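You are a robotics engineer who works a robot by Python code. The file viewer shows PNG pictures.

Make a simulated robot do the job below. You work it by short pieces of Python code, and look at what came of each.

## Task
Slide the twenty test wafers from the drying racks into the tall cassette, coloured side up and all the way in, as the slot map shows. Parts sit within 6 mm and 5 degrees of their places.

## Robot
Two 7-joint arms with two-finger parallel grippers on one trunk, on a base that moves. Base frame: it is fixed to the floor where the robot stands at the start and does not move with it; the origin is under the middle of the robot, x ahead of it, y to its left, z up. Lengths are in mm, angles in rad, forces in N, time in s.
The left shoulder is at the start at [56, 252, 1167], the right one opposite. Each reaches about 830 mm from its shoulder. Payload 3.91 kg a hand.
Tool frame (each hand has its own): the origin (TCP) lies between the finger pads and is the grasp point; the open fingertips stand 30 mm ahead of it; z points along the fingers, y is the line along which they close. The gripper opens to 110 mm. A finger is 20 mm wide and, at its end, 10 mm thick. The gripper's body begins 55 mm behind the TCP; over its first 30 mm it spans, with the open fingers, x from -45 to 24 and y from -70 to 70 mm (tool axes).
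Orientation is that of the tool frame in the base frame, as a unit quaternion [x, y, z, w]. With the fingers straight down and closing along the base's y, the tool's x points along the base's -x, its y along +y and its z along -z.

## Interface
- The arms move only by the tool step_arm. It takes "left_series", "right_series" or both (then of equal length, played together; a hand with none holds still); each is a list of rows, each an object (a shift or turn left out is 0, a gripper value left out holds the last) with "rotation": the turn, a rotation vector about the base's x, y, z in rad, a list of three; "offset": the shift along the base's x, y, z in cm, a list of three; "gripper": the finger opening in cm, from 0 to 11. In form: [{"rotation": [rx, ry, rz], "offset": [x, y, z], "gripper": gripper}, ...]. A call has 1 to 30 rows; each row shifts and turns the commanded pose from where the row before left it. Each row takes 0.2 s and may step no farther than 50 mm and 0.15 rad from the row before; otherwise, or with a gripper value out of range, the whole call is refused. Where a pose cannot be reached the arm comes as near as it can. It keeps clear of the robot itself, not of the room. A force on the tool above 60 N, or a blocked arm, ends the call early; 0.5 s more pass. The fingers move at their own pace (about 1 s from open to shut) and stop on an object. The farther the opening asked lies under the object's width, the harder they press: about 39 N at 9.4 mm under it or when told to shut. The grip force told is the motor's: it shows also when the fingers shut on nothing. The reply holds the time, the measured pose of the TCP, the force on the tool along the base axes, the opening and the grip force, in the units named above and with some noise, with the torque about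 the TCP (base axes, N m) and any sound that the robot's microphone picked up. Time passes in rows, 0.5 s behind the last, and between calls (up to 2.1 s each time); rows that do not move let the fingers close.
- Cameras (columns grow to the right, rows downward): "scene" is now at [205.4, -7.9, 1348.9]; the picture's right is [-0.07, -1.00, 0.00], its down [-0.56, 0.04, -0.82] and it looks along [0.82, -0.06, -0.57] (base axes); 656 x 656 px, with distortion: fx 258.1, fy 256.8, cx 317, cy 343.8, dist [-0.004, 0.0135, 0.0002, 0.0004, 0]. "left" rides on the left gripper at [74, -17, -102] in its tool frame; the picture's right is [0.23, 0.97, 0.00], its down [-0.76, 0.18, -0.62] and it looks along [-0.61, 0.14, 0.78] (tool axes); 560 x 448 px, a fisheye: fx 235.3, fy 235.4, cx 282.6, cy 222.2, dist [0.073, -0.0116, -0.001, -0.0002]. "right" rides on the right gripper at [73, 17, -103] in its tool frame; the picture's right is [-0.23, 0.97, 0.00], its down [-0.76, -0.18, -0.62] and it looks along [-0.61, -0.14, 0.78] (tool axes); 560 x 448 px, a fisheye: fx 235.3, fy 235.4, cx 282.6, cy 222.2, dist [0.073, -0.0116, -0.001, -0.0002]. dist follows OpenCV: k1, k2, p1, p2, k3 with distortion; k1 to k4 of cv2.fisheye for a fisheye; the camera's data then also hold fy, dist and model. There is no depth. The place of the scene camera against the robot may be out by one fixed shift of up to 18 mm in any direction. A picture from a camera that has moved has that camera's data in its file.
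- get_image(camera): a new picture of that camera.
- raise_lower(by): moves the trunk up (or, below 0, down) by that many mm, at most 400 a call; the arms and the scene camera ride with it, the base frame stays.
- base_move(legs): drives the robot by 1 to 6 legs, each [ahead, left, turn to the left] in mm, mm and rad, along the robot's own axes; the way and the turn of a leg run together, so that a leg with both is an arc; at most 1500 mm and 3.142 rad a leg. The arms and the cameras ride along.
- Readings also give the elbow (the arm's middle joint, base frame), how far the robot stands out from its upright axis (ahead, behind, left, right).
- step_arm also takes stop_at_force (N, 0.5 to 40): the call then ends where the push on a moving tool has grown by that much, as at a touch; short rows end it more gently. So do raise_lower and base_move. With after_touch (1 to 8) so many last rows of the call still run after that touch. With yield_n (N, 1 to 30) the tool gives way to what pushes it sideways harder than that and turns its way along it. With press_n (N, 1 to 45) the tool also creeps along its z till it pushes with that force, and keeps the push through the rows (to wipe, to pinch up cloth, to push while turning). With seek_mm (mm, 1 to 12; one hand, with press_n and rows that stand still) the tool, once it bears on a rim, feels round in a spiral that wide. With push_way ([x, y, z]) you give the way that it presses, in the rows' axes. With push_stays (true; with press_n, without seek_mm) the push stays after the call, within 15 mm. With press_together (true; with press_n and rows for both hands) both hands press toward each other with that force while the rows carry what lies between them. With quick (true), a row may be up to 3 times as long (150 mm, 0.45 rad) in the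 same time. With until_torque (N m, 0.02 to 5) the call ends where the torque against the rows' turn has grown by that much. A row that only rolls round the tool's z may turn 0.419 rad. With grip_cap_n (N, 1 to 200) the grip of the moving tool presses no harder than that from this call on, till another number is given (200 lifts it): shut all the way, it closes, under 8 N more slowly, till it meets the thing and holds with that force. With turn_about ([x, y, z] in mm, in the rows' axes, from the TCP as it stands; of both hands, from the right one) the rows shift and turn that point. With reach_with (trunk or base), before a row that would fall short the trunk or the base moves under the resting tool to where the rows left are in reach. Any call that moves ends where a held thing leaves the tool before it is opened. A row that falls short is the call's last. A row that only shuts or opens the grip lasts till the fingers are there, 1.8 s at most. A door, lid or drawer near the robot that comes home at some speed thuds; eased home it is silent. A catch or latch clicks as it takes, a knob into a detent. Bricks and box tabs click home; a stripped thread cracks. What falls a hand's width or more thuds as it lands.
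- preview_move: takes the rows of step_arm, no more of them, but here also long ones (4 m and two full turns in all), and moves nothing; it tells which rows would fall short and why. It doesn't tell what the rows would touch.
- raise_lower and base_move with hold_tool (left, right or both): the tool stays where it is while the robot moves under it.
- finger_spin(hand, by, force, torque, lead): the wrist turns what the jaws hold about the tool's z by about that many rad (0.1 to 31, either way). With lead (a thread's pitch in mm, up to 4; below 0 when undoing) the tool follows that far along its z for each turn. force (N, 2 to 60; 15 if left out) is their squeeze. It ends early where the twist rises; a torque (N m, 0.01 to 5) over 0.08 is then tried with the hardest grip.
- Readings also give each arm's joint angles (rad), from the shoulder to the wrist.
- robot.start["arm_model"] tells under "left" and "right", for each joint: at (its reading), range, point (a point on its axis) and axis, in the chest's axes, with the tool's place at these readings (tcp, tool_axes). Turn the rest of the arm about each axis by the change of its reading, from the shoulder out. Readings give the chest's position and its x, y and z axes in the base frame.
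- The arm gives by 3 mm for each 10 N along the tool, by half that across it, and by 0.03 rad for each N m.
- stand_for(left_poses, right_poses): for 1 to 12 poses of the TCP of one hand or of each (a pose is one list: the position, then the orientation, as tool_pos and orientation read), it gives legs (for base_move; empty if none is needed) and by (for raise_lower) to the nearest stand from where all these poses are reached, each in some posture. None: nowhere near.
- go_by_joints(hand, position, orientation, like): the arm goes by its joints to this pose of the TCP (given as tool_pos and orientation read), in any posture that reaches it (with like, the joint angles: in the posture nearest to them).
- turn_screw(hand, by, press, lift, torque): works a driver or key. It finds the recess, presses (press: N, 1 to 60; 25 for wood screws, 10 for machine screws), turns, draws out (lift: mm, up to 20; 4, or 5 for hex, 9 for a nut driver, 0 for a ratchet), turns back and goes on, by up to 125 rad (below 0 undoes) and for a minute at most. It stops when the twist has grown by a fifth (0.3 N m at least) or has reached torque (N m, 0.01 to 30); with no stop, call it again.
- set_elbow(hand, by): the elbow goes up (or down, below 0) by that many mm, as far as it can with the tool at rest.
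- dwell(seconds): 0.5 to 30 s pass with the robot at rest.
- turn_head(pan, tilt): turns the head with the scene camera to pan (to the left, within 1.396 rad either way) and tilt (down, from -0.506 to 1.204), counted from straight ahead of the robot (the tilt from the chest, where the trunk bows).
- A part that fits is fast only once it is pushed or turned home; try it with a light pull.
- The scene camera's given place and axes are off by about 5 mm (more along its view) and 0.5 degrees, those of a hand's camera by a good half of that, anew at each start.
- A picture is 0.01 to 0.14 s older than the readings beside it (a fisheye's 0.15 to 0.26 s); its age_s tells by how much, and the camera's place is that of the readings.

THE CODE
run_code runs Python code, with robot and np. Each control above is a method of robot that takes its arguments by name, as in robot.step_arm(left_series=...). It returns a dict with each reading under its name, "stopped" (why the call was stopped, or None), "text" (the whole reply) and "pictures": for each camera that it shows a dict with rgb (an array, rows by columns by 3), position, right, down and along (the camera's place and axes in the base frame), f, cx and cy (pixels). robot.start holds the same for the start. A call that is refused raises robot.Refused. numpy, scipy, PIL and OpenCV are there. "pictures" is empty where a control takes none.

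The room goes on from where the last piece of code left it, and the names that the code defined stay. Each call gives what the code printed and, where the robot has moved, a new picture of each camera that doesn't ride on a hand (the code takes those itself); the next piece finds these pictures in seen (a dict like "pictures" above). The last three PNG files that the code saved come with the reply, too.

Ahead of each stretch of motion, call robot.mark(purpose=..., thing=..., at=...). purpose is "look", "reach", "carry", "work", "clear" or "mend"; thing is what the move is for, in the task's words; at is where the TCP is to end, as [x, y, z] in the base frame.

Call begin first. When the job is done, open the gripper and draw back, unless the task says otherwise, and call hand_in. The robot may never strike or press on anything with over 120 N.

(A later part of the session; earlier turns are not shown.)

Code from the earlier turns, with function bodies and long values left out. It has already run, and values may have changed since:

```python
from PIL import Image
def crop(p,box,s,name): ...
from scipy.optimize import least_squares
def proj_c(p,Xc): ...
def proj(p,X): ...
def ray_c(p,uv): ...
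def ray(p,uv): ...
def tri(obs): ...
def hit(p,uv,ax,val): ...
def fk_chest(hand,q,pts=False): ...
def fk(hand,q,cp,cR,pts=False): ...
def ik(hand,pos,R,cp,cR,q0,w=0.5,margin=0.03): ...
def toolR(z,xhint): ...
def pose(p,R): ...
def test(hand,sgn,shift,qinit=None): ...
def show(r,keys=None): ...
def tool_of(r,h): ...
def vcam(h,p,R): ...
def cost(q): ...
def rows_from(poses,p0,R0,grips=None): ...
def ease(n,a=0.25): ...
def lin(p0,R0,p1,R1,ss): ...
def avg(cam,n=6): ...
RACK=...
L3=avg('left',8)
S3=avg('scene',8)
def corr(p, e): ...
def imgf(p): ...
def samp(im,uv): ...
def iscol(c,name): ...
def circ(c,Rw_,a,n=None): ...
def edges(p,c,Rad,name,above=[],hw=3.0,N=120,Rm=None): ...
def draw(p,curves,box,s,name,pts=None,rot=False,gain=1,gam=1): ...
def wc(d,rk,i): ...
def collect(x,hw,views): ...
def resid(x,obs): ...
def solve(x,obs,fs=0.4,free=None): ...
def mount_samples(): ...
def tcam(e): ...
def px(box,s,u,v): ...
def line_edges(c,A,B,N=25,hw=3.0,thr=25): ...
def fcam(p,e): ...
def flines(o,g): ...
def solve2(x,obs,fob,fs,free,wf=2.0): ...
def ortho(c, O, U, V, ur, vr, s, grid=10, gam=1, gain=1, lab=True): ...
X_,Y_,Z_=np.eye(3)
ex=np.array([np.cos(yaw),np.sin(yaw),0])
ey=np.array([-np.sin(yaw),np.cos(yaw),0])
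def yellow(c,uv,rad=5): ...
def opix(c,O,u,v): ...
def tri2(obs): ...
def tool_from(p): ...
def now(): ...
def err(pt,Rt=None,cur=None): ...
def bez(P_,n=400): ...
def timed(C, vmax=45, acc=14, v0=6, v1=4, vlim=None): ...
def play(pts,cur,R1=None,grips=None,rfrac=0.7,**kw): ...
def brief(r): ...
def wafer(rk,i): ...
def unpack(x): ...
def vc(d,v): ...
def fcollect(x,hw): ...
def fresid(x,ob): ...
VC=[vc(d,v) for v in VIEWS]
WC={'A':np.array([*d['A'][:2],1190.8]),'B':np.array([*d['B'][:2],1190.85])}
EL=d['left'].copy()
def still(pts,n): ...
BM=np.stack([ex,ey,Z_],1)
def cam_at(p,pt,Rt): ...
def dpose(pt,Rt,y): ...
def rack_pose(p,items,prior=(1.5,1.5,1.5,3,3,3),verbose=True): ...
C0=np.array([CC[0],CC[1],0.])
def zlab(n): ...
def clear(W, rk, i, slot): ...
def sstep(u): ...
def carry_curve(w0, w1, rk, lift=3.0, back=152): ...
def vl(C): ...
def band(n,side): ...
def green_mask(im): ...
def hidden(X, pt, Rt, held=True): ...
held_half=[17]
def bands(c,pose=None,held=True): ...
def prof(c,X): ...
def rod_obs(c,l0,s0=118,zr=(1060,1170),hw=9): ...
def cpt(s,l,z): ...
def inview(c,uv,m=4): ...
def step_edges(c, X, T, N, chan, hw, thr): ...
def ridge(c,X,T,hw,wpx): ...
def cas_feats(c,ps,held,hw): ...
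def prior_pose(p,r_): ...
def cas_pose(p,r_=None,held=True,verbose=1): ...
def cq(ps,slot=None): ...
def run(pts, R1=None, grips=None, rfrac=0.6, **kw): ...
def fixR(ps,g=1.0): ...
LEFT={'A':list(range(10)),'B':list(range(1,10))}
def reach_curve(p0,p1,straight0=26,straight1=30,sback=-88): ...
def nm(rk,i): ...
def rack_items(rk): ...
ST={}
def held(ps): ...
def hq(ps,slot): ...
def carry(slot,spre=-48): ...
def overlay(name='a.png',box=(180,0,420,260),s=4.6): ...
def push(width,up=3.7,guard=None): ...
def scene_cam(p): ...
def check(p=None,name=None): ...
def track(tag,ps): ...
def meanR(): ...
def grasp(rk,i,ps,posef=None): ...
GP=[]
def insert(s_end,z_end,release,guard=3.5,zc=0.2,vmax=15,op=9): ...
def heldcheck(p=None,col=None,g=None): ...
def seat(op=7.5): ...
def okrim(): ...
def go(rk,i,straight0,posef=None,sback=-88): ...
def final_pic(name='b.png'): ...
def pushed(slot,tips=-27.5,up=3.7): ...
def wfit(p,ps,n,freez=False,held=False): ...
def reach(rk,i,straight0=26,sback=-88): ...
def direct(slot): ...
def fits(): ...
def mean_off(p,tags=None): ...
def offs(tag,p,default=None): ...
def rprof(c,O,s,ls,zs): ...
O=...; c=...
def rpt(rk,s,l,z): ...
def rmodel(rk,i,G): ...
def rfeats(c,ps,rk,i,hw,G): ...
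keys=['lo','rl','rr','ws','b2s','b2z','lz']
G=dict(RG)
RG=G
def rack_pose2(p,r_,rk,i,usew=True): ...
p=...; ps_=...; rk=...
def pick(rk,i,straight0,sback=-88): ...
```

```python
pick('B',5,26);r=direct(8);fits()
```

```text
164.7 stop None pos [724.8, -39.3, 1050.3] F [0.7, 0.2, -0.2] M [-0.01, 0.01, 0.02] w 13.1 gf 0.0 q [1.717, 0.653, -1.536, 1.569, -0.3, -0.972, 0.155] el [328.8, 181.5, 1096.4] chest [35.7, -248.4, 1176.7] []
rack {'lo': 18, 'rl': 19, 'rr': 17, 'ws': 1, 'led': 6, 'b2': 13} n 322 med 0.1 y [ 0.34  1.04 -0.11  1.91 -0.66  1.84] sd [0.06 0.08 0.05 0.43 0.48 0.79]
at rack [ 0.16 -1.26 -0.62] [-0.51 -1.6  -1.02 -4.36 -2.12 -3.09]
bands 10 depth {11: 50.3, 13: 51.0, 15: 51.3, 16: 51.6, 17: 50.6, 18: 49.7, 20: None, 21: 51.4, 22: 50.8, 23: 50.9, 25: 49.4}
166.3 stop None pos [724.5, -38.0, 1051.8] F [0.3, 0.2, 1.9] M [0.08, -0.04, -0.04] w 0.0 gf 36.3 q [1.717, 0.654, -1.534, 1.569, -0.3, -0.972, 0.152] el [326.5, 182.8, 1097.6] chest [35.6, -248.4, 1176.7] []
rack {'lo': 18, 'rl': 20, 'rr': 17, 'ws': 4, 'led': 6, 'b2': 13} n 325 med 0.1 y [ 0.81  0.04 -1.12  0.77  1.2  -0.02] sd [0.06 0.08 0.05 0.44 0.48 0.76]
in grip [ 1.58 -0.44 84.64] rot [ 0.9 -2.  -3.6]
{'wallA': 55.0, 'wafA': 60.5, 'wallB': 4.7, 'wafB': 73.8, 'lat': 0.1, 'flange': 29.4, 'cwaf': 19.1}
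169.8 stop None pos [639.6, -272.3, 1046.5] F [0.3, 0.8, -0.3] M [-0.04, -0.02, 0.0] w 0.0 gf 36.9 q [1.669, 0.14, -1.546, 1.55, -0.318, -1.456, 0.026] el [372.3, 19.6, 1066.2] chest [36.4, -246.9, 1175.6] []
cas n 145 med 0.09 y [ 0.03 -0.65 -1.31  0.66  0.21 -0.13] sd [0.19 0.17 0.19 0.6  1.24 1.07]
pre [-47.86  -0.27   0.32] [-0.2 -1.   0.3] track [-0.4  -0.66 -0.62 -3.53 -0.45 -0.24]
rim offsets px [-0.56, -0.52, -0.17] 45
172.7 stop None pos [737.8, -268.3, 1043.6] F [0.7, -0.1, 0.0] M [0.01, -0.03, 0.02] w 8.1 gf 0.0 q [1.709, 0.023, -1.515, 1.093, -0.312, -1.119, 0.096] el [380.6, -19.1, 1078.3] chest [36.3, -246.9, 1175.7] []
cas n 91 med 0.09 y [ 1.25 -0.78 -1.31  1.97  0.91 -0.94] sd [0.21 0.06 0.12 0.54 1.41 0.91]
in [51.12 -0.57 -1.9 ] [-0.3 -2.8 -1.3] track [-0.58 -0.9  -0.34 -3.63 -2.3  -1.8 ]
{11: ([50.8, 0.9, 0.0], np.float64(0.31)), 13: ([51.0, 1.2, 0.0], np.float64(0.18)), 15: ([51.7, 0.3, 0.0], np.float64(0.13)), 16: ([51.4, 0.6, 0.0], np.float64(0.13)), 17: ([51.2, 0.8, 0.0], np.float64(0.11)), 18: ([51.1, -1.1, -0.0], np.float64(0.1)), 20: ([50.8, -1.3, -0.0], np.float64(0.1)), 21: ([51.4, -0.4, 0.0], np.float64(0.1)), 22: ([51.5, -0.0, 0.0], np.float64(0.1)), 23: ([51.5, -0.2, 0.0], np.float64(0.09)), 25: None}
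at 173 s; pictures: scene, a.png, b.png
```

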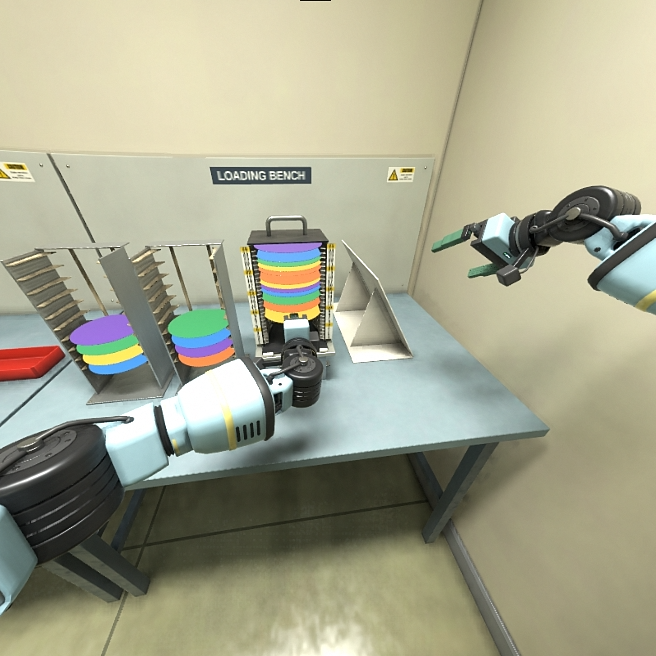

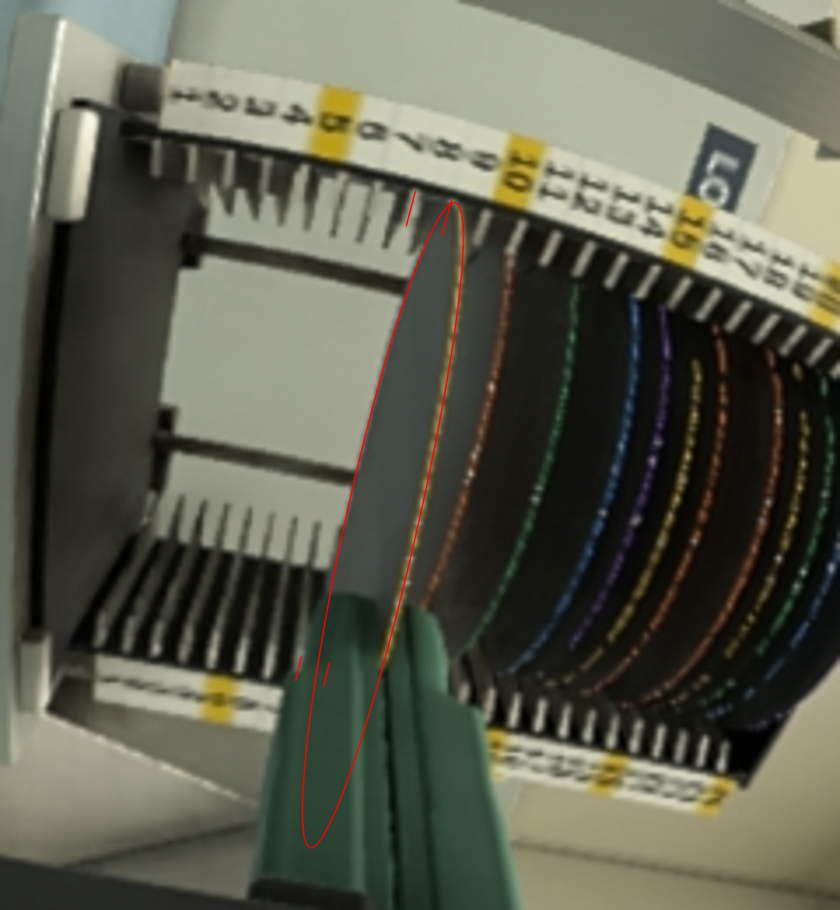

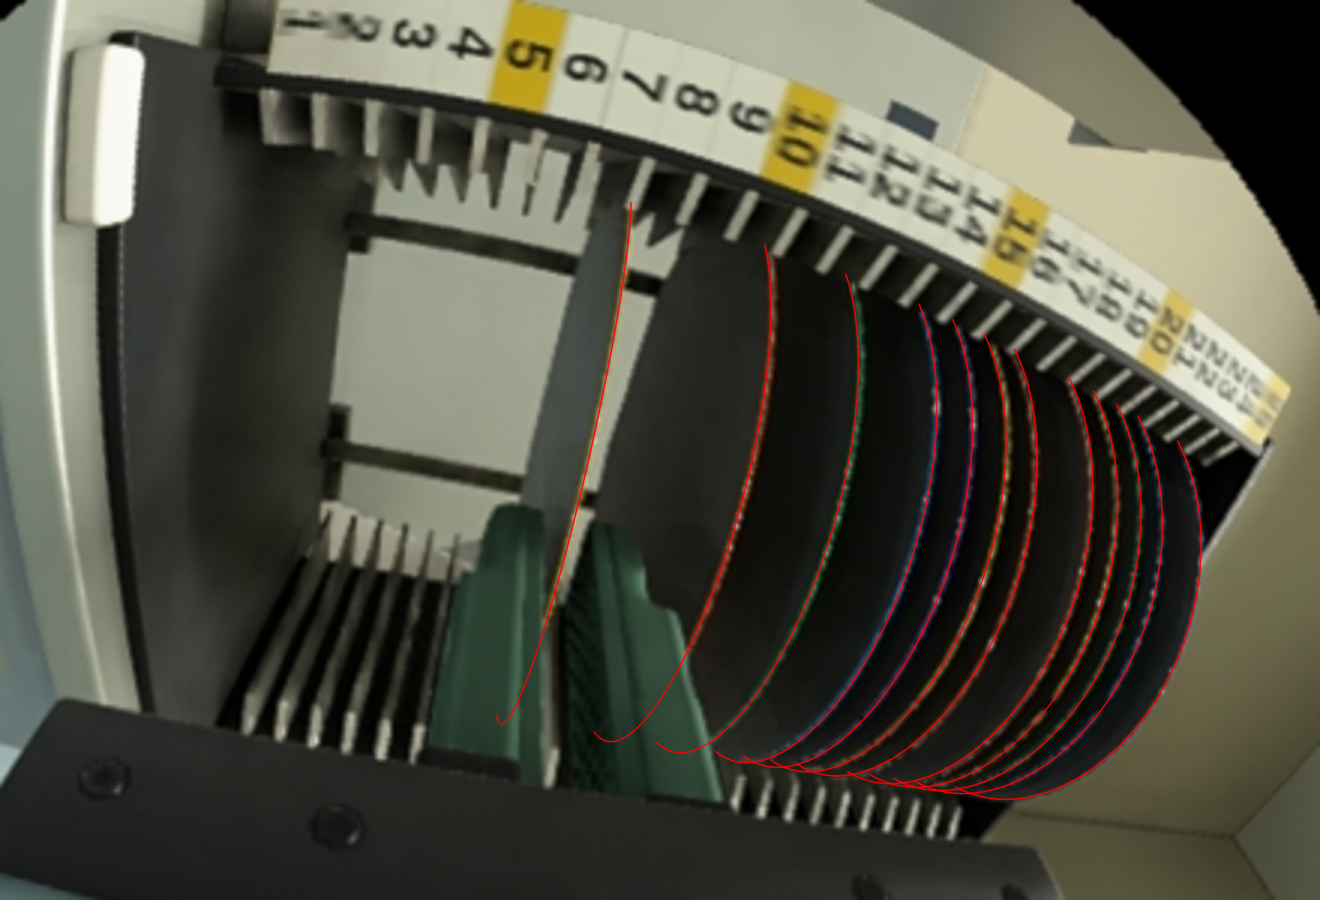

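```python
pick('A',6,26);r=pushed(10);fits()
```

```text
176.7 stop None pos [714.4, 175.5, 1023.6] F [0.0, -0.3, 0.2] M [0.0, 0.05, 0.01] w 13.0 gf 0.2 q [1.642, 1.026, -1.501, 1.463, -0.578, -0.545, 0.485] el [246.3, 273.2, 1103.6] chest [36.4, -246.8, 1175.3] []
rack {'lo': 18, 'rl': 23, 'rr': 12, 'ws': 1, 'led': 6, 'b2': 13} n 267 med 0.12 y [ 0.69 -0.6   0.1  -0.18  1.16 -1.52] sd [0.09 0.08 0.06 0.48 0.55 0.81]
at rack [-0.77  1.31  0.53] [-1.1   0.99  0.1  -5.03 -1.33 -3.4 ]
bands 10 depth {8: 50.1, 11: 49.9, 13: 51.0, 15: 51.2, 16: 51.5, 17: 50.4, 18: 49.7, 20: None, 21: 51.8, 22: 51.2, 23: 50.9, 25: 49.4}
178.1 stop None pos [716.0, 175.1, 1024.7] F [-1.4, 0.4, 1.2] M [0.08, -0.02, 0.03] w 0.1 gf 29.4 q [1.642, 1.023, -1.499, 1.457, -0.579, -0.545, 0.483] el [246.4, 270.7, 1100.5] chest [36.3, -247.0, 1175.3] []
rack {'lo': 18, 'rl': 24, 'rr': 15, 'ws': 4, 'led': 6, 'b2': 13} n 274 med 0.11 y [ 0.39  0.41 -1.22  0.2   1.92 -0.13] sd [0.09 0.08 0.06 0.48 0.55 0.78]
in grip [-2.1  -0.36 84.69] rot [ 1.  -1.5 -0.9]
{'wallA': 4.5, 'wafA': 76.6, 'lat': 0.1, 'wallB': 36.6, 'wafB': 12.1, 'flange': 31.8, 'cwaf': 25.9}
182.6 stop None pos [638.0, -269.5, 1064.3] F [-0.1, 0.6, -0.5] M [-0.04, 0.03, 0.01] w 0.1 gf 29.6 q [1.676, 0.154, -1.504, 1.585, -0.304, -1.461, -0.019] el [374.5, 22.4, 1065.9] chest [36.3, -246.9, 1175.8] []
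cas n 158 med 0.09 y [-0.31 -0.32 -1.73  2.27  0.25  0.49] sd [0.17 0.16 0.19 0.57 1.22 0.99]
pre [-48.66  -0.24  -1.21] [-1.8  0.  -1.3] track [-1.22 -0.54 -2.04 -5.15 -0.54 -2.52]
rim offsets px [-0.82, -0.33, -0.17] 45
185.3 stop None pos [712.7, -267.2, 1063.0] F [1.2, -0.5, -0.4] M [0.03, 0.02, 0.01] w 10.0 gf 0.1 q [1.716, 0.08, -1.494, 1.262, -0.284, -1.218, 0.033] el [378.8, -0.9, 1081.6] chest [36.3, -246.9, 1175.8] []
cas n 140 med 0.09 y [ 0.32 -0.54 -1.02  0.85  0.81  0.39] sd [0.11 0.07 0.11 0.51 0.98 0.82]
in [25.92 -1.43 -2.01] [-0.5 -0.4 -1. ] track [-2.06 -1.92 -1.08 -3.86 -0.91 -2.15]
187.8 stop None pos [717.4, -266.8, 1070.9] F [-2.8, 0.2, 0.5] M [0.02, 0.07, 0.03] w 10.0 gf 0.4 q [1.717, 0.072, -1.47, 1.244, -0.283, -1.204, 0.012] el [380.1, -4.8, 1083.1] chest [35.9, -246.8, 1175.8] []
cas n 135 med 0.09 y [-0.41 -0.69 -1.79  1.02  0.54  0.42] sd [0.1  0.07 0.1  0.5  0.97 0.84]
pushed: tip s -24.93 l 0.41 z over wafer 8.38 track [-1.93 -0.93 -1.21 -3.96 -0.83 -1.67]
{13: ([50.9, 1.3, 0.0], np.float64(0.52)), 15: ([51.4, 0.2, 0.0], np.float64(0.28)), 16: ([51.2, 0.6, 0.0], np.float64(0.22)), 17: ([51.0, 0.8, 0.0], np.float64(0.18)), 18: ([50.9, -1.0, 0.0], np.float64(0.16)), 20: ([50.6, -1.2, -0.0], np.float64(0.14)), 21: ([51.2, -0.5, -0.0], np.float64(0.13)), 22: ([51.3, -0.1, 0.0], np.float64(0.14)), 23: ([51.4, -0.1, 0.0], np.float64(0.12)), 25: ([50.5, -0.5, 0.0], np.float64(0.75))}
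at 188 s; pictures: scene, a.png, b.png
```

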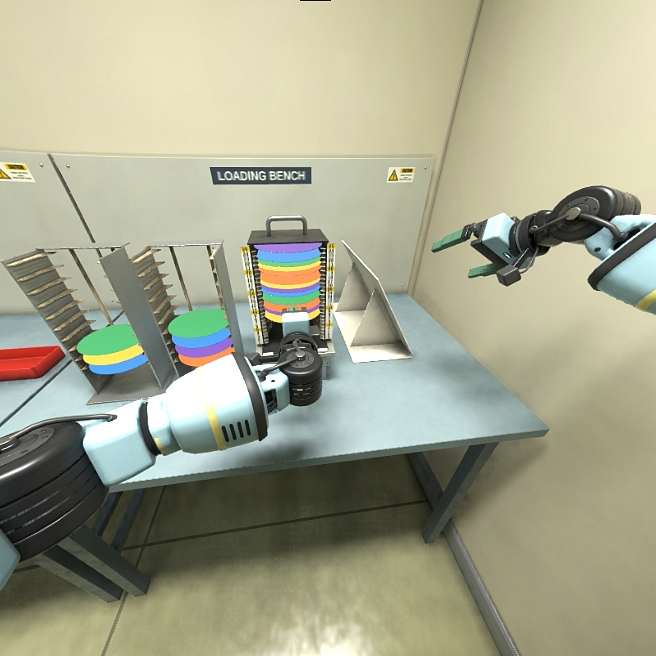

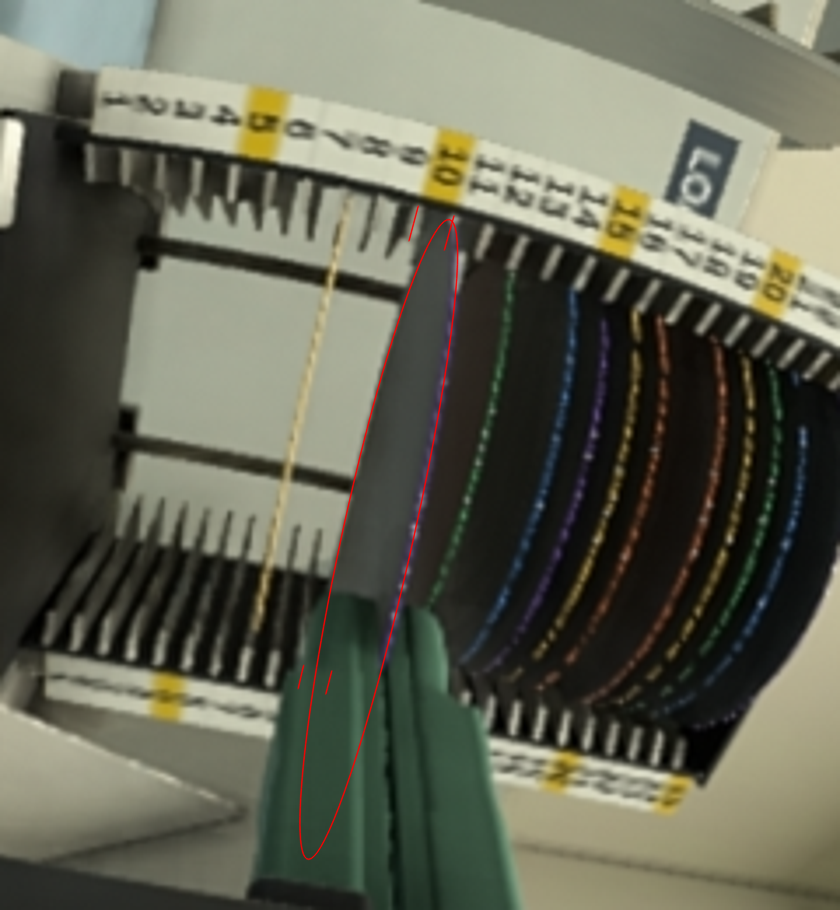

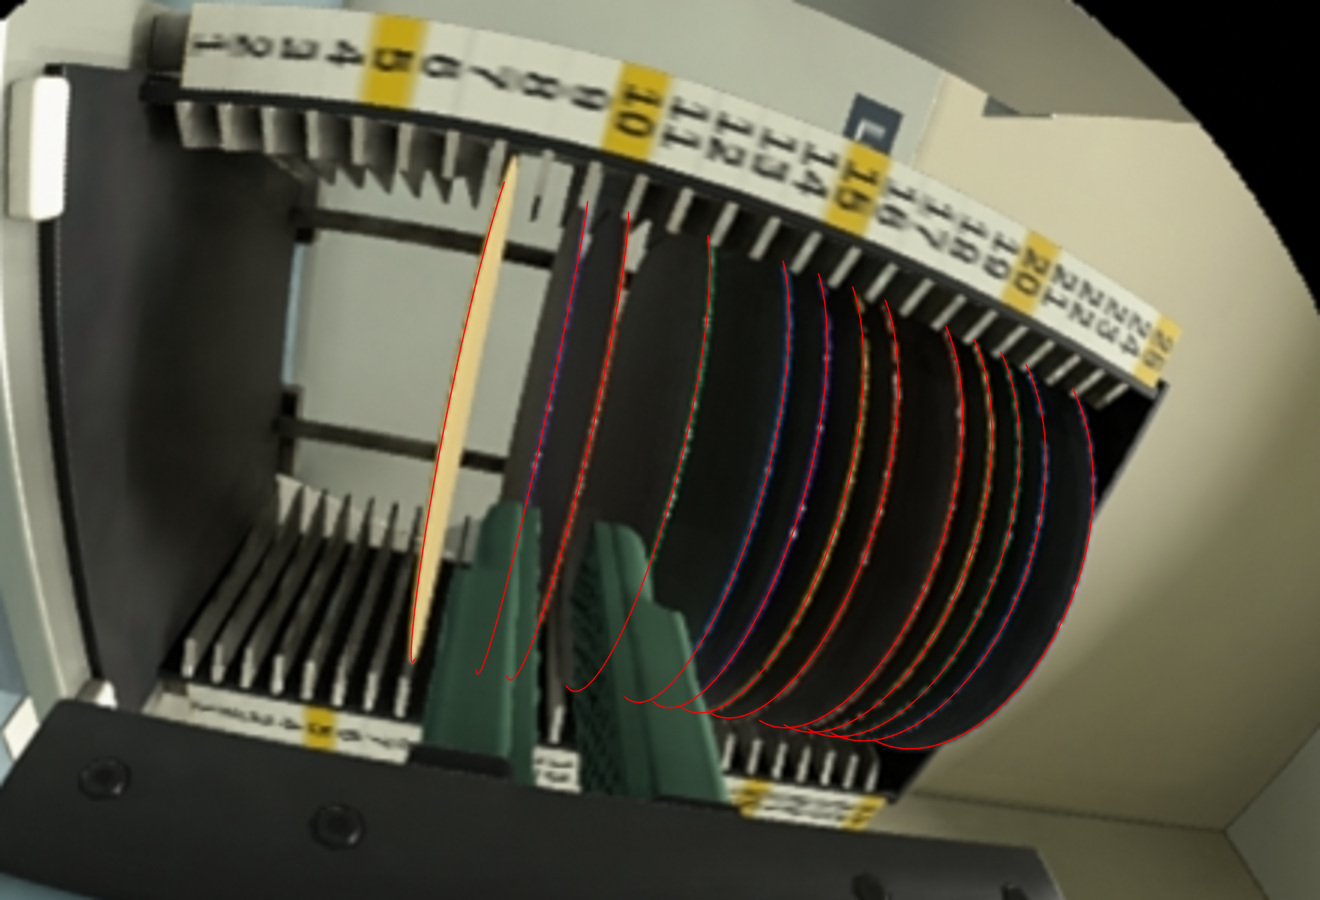

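```python
def okrim():
    pr=heldcheck();assert all(v is None or abs(v)<1.4 for v in pr) and sum(v is not None for v in pr)>=2,pr
pick('B',6,10);r=pushed(12);fits()
```

```text
190.8 stop None pos [722.4, -36.2, 1024.0] F [0.0, -0.9, 0.6] M [0.01, 0.01, -0.03] w 13.0 gf 0.1 q [1.644, 0.648, -1.499, 1.548, -0.374, -0.96, 0.176] el [324.9, 178.6, 1072.8] chest [36.2, -246.9, 1175.8] []
rack {'lo': 18, 'rl': 21, 'rr': 15, 'ws': 1, 'led': 6, 'b2': 13} n 211 med 0.11 y [ 0.47 -0.38 -1.    1.22  1.62 -0.58] sd [0.09 0.08 0.06 0.55 0.63 0.79]
at rack [-1.85  0.49 -0.39] [-2.54 -0.02 -0.93 -4.49 -2.64 -4.59]
bands 10 depth {8: 50.1, 10: 50.5, 11: 51.3, 13: 50.9, 15: 51.2, 16: 51.5, 17: 50.4, 18: 49.5, 20: None, 21: 51.9, 22: 51.1, 23: 51.1, 25: 49.4}
192.5 stop None pos [723.3, -36.4, 1024.1] F [-0.1, 0.8, -0.3] M [-0.01, -0.03, -0.02] w 0.2 gf 14.8 q [1.646, 0.646, -1.497, 1.55, -0.361, -0.969, 0.166] el [327.8, 179.9, 1075.8] chest [36.2, -246.9, 1175.8] []
rack {'lo': 18, 'rl': 20, 'rr': 19, 'ws': 4, 'led': 6, 'b2': 13} n 232 med 0.11 y [ 0.25 -0.35 -1.41  0.96  2.68  0.41] sd [0.08 0.08 0.05 0.53 0.59 0.77]
in grip [-0.68 -0.07 86.82] rot [-1.   5.2  3.7]
{'wallA': 55.0, 'wafA': 60.5, 'wallB': 4.7, 'wafB': 23.8, 'lat': 0.1, 'flange': 29.4, 'cwaf': 12.1}
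196.0 stop None pos [636.4, -268.8, 1084.5] F [0.6, 0.3, -0.8] M [0.03, 0.03, 0.02] w 0.2 gf 15.2 q [1.679, 0.15, -1.454, 1.606, -0.288, -1.477, -0.075] el [377.7, 19.5, 1070.0] chest [36.0, -249.2, 1176.2] []
cas n 162 med 0.11 y [-0.29 -1.58 -0.86  0.3   0.35 -0.12] sd [0.17 0.16 0.2  0.56 1.25 0.99]
pre [-48.51   0.28  -0.12] [-1.3  5.5  4.3] track [-1.25 -0.59 -0.55 -5.07  4.37  2.11]
rim offsets px [0.14, 0.23, 0.23] 45
198.7 stop None pos [713.0, -269.1, 1080.7] F [-0.4, -0.2, -0.6] M [0.03, 0.04, 0.03] w 10.1 gf 0.1 q [1.719, 0.072, -1.438, 1.267, -0.272, -1.223, -0.026] el [379.6, -3.2, 1083.1] chest [36.2, -249.2, 1175.9] []
cas n 140 med 0.1 y [ 0.55 -0.09 -0.62  1.44  0.68 -0.13] sd [0.1  0.07 0.11 0.49 1.   0.84]
in [29.01 -1.35 -2.59] [-1.8  5.3  5.1] track [-1.23 -1.94 -1.18 -5.52  4.25  2.84]
201.0 stop None pos [717.5, -266.9, 1091.6] F [-3.2, 0.6, -0.4] M [0.02, 0.03, -0.01] w 10.1 gf 0.7 q [1.724, 0.072, -1.415, 1.264, -0.265, -1.215, -0.051] el [378.9, -5.9, 1087.7] chest [35.8, -249.1, 1175.9] []
cas n 136 med 0.09 y [-0.59 -0.89 -1.83  0.13 -0.33  0.5 ] sd [0.09 0.07 0.11 0.49 1.   0.81]
pushed: tip s -25.35 l 0.29 z over wafer 10.31 track [-1.9  -1.1   0.6  -5.42  5.44  3.43]
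{8: ([51.3, -0.4, -0.6], np.float64(0.46)), 15: ([51.2, 0.2, 0.0], np.float64(0.55)), 16: ([50.9, 0.4, 0.0], np.float64(0.4)), 17: ([50.8, 0.8, 0.0], np.float64(0.29)), 18: ([50.8, -1.1, 0.0], np.float64(0.23)), 20: ([50.7, -1.1, 0.0], np.float64(0.16)), 21: ([51.3, -0.4, 0.0], np.float64(0.15)), 22: ([51.4, 0.0, 0.0], np.float64(0.14)), 23: ([51.4, -0.1, 0.0], np.float64(0.13)), 25: ([51.2, 0.1, 0.0], np.float64(0.59))}
at 201 s; pictures: scene, a.png, b.png
```

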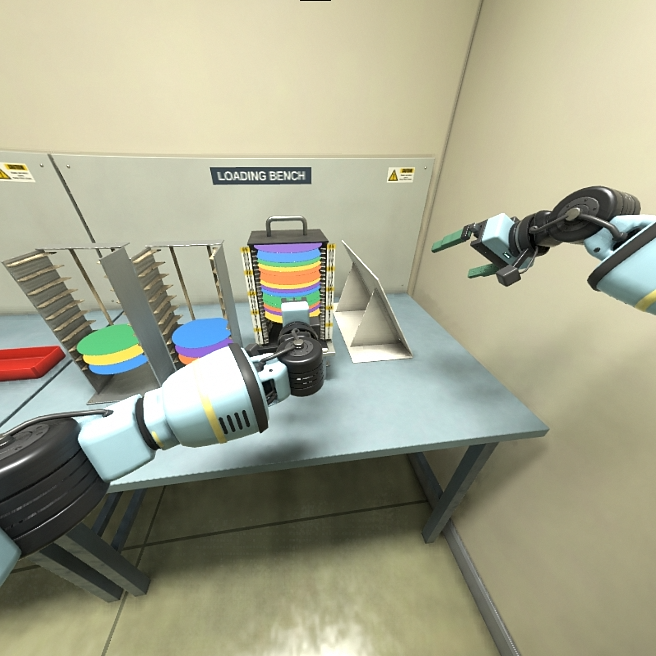

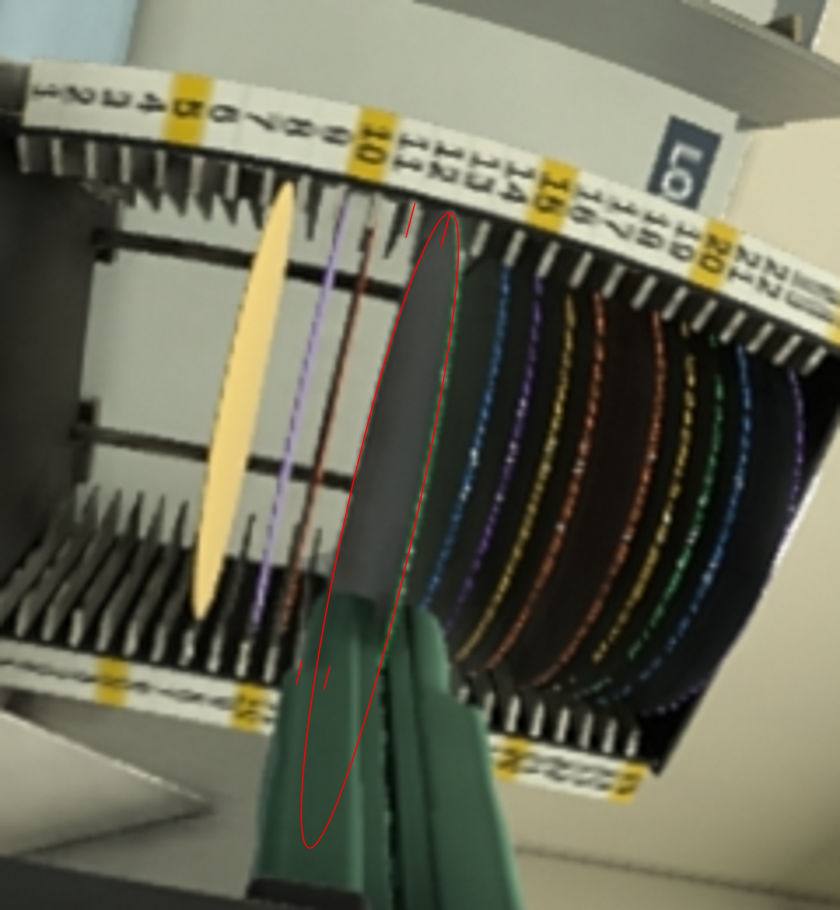

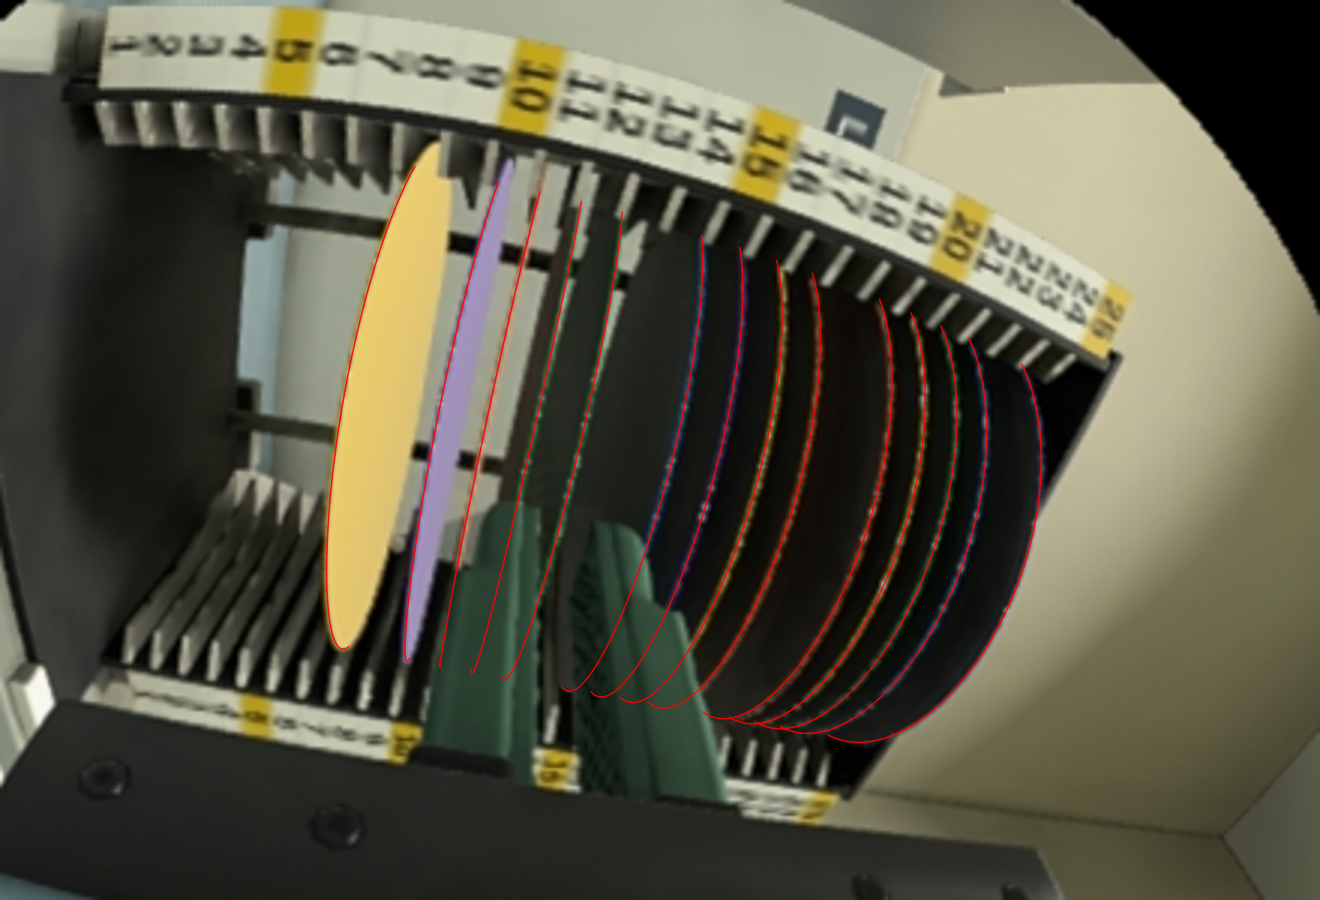

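```python
ct=fcam(L3,EL)
print(hit(ct,np.array([(208,665),(1075,752),(215,672),(1078,765),(105,870),(1133,915)])/2.3,0,24).round())
p=avg('scene',4);c,_=scene_cam(p);ps=ST['ps']
wr=ps[0]-ex*190
def ring(cn,rad,ax):
    a=np.linspace(0,2*np.pi,60);u,v=[(X_,Y_),(ey,Z_)][ax];return cn+rad*(np.cos(a)[:,None]*u+np.sin(a)[:,None]*v)
draw(c,[ring(wr+Z_*h,38,0) for h in(55,-55,-75)],(180,280,360,460),6,'a.png')
cc=cam_at(ST['pic'],*ps)
ims=[ortho(cc,C0+ex*(-35),-ey,Z_,(-100,60),(940,985),8,5),ortho(c,C0+ex*(-35),-ey,Z_,(-100,60),(940,985),8,5),ortho(VC[1],C0+ex*(-35),-ey,Z_,(-100,60),(940,985),8,5)]
Image.fromarray(np.vstack(ims)).save('b.png')
crop(S3,(0,230,200,480),5,'c.png')
```

```text
[[ 24. -52. -75.]
 [ 24.  53. -75.]
 [ 24. -51. -75.]
 [ 24.  53. -77.]
 [ 24. -53. -97.]
 [ 24.  52. -99.]]
at 201 s; pictures: a.png, b.png, c.png
```

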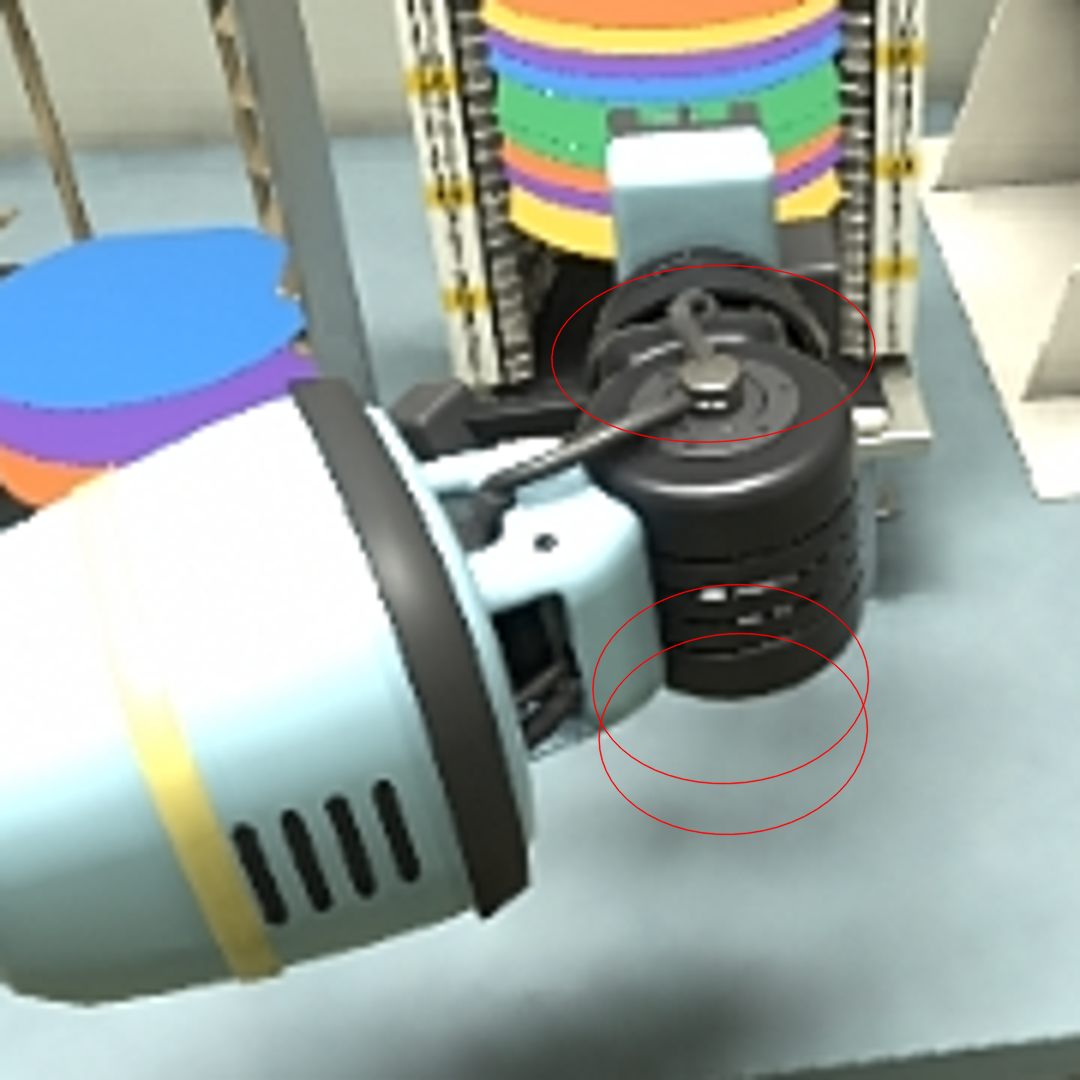

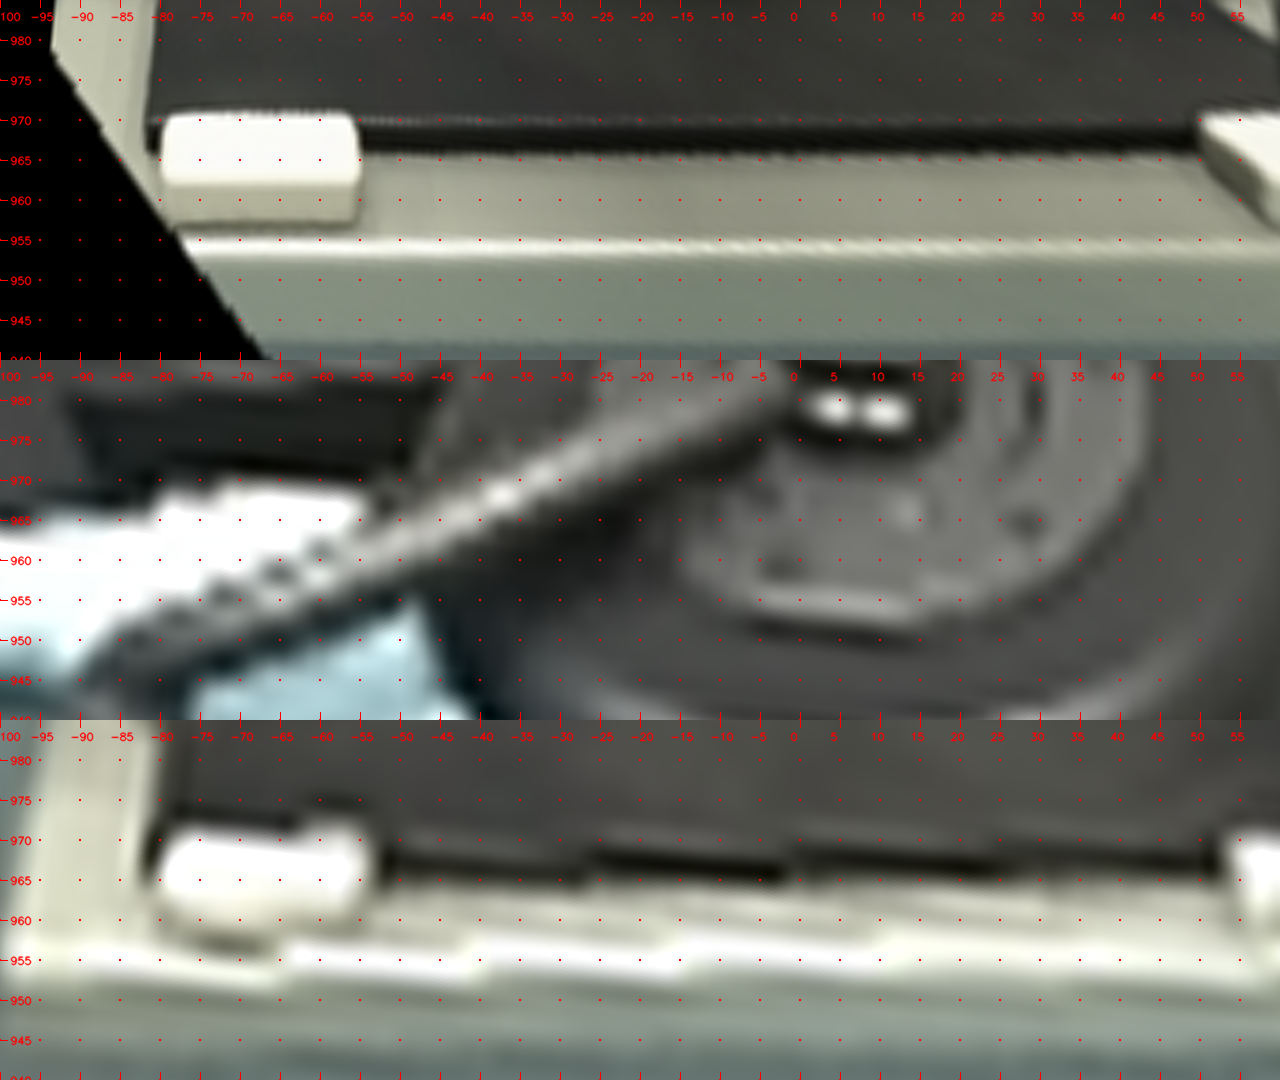

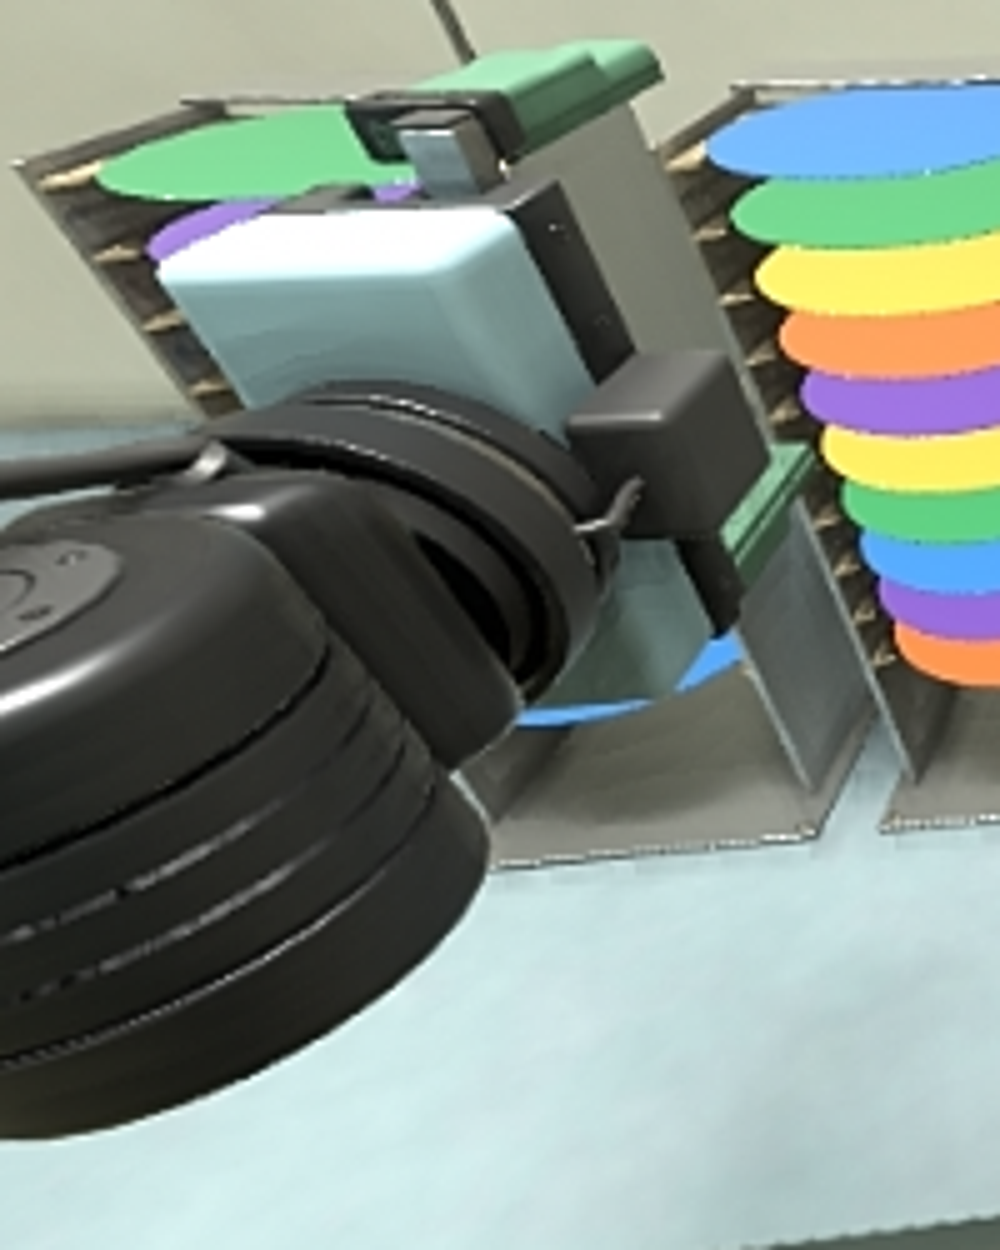

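```python
HI=(ST['pic'],ST['ps'])
pick('A',7,10);r=direct(5);fits()
def floor_edge(p,ps):
    cc=cam_at(p,*ps);zs=np.arange(940,985,0.1);v=np.mean([prof(cc,cpt(-35,l,zs)) for l in np.arange(10,45,2.)],0);return (cc['position']-C0)@BM,zs,v
import matplotlib;matplotlib.use('Agg');import matplotlib.pyplot as plt
plt.figure(figsize=(12,5))
for p,ps in(HI,(ST['pic'],ST['ps'])):
    q,zs,v=floor_edge(p,ps);print(q);plt.plot(zs,v)
plt.grid();plt.xticks(np.arange(940,986,2));plt.savefig('c.png')
```

```text
205.0 stop None pos [714.9, 175.4, 997.2] F [0.3, 0.0, -0.2] M [0.03, -0.04, 0.0] w 13.2 gf 0.1 q [1.518, 0.991, -1.388, 1.421, -0.667, -0.539, 0.508] el [244.4, 262.4, 1079.3] chest [37.2, -248.7, 1173.0] []
rack {'lo': 18, 'rl': 23, 'rr': 15, 'ws': 0, 'led': 6, 'b2': 13} n 295 med 0.12 y [ 0.66 -1.51 -2.24  0.04  0.01 -1.14] sd [0.12 0.08 0.05 0.46 0.46 0.83]
at rack [-0.45  0.01 -0.23] [-1.06 -0.02 -0.62 -7.97 -2.31  2.17]
bands 10 depth {8: 50.1, 10: 50.5, 11: 51.0, 12: 51.5, 13: None, 15: 51.2, 16: 51.6, 17: 50.6, 18: 49.7, 20: None, 21: 51.6, 22: 51.4, 23: 50.9, 25: 49.4}
206.2 stop None pos [715.2, 175.1, 997.1] F [-0.4, -0.2, -0.1] M [-0.02, 0.02, 0.03] w 0.2 gf 29.2 q [1.518, 0.991, -1.388, 1.421, -0.667, -0.539, 0.504] el [244.4, 262.4, 1079.3] chest [37.4, -248.7, 1173.0] []
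rack {'lo': 18, 'rl': 24, 'rr': 18, 'ws': 4, 'led': 6, 'b2': 13} n 305 med 0.11 y [ 1.11  0.18 -1.86  0.39  0.36 -0.04] sd [0.12 0.08 0.05 0.45 0.45 0.81]
in grip [-1.14 -0.45 84.89] rot [-0.4 -3.6  3. ]
{'wallA': 4.5, 'wafA': 126.5, 'lat': 0.1, 'wallB': 36.6, 'wafB': 12.1, 'flange': 31.8, 'cwaf': 38.0}
210.6 stop None pos [638.5, -269.9, 1017.1] F [-0.3, 0.6, -0.6] M [0.02, 0.01, -0.02] w 0.2 gf 29.5 q [1.522, 0.134, -1.45, 1.518, -0.457, -1.391, -0.024] el [354.6, 16.4, 1021.4] chest [36.1, -246.9, 1175.3] []
cas n 128 med 0.08 y [-0.09 -2.4  -1.4   0.61  0.55 -0.95] sd [0.24 0.19 0.2  0.66 1.31 1.17]
pre [-48.38  -1.81  -1.06] [ 0.3 -1.3 -3.4] track [-1.24 -2.1  -2.15 -4.28 -0.3  -4.09]
rim offsets px [0.08, 0.12, 0.13] 45
213.5 stop None pos [737.9, -265.4, 1015.8] F [-0.7, 1.0, 0.2] M [0.04, 0.0, -0.01] w 8.0 gf 0.1 q [1.599, 0.009, -1.415, 1.052, -0.447, -1.068, 0.075] el [365.7, -23.2, 1046.9] chest [36.2, -246.9, 1175.2] []
cas n 85 med 0.09 y [ 0.29 -0.54 -1.27  0.61  0.76 -0.04] sd [0.27 0.07 0.15 0.58 1.43 1.05]
in [51.15 -0.75 -1.8 ] [ 0.8 -3.4 -3.8] track [-1.03 -1.79 -0.84 -3.72 -2.4  -4.49]
{8: ([51.4, 0.1, 0.0], np.float64(0.33)), 10: ([51.2, -0.6, 0.0], np.float64(0.19)), 11: ([50.7, 0.7, 0.0], np.float64(0.15)), 12: ([50.9, -1.0, 0.0], np.float64(0.14)), 13: ([50.9, 1.2, 0.0], np.float64(0.13)), 15: ([51.4, 0.2, 0.0], np.float64(0.11)), 16: ([51.3, 0.5, 0.0], np.float64(0.11)), 17: ([50.9, 0.7, 0.0], np.float64(0.1)), 18: ([50.8, -1.2, 0.0], np.float64(0.1)), 20: ([50.4, -1.5, -0.0], np.float64(0.1)), 21: ([51.1, -0.6, 0.0], np.float64(0.11)), 22: ([51.1, -0.1, 0.0], np.float64(0.11)), 23: ([51.1, -0.3, -0.0], np.float64(0.09)), 25: None}
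Traceback (most recent call last):
  File "code62", line 6, in <module>
    import matplotlib;matplotlib.use('Agg');import matplotlib.pyplot as plt
    ^^^^^^^^^^^^^^^^^
ModuleNotFoundError: No module named 'matplotlib'
at 214 s; pictures: scene, a.png, b.png
```

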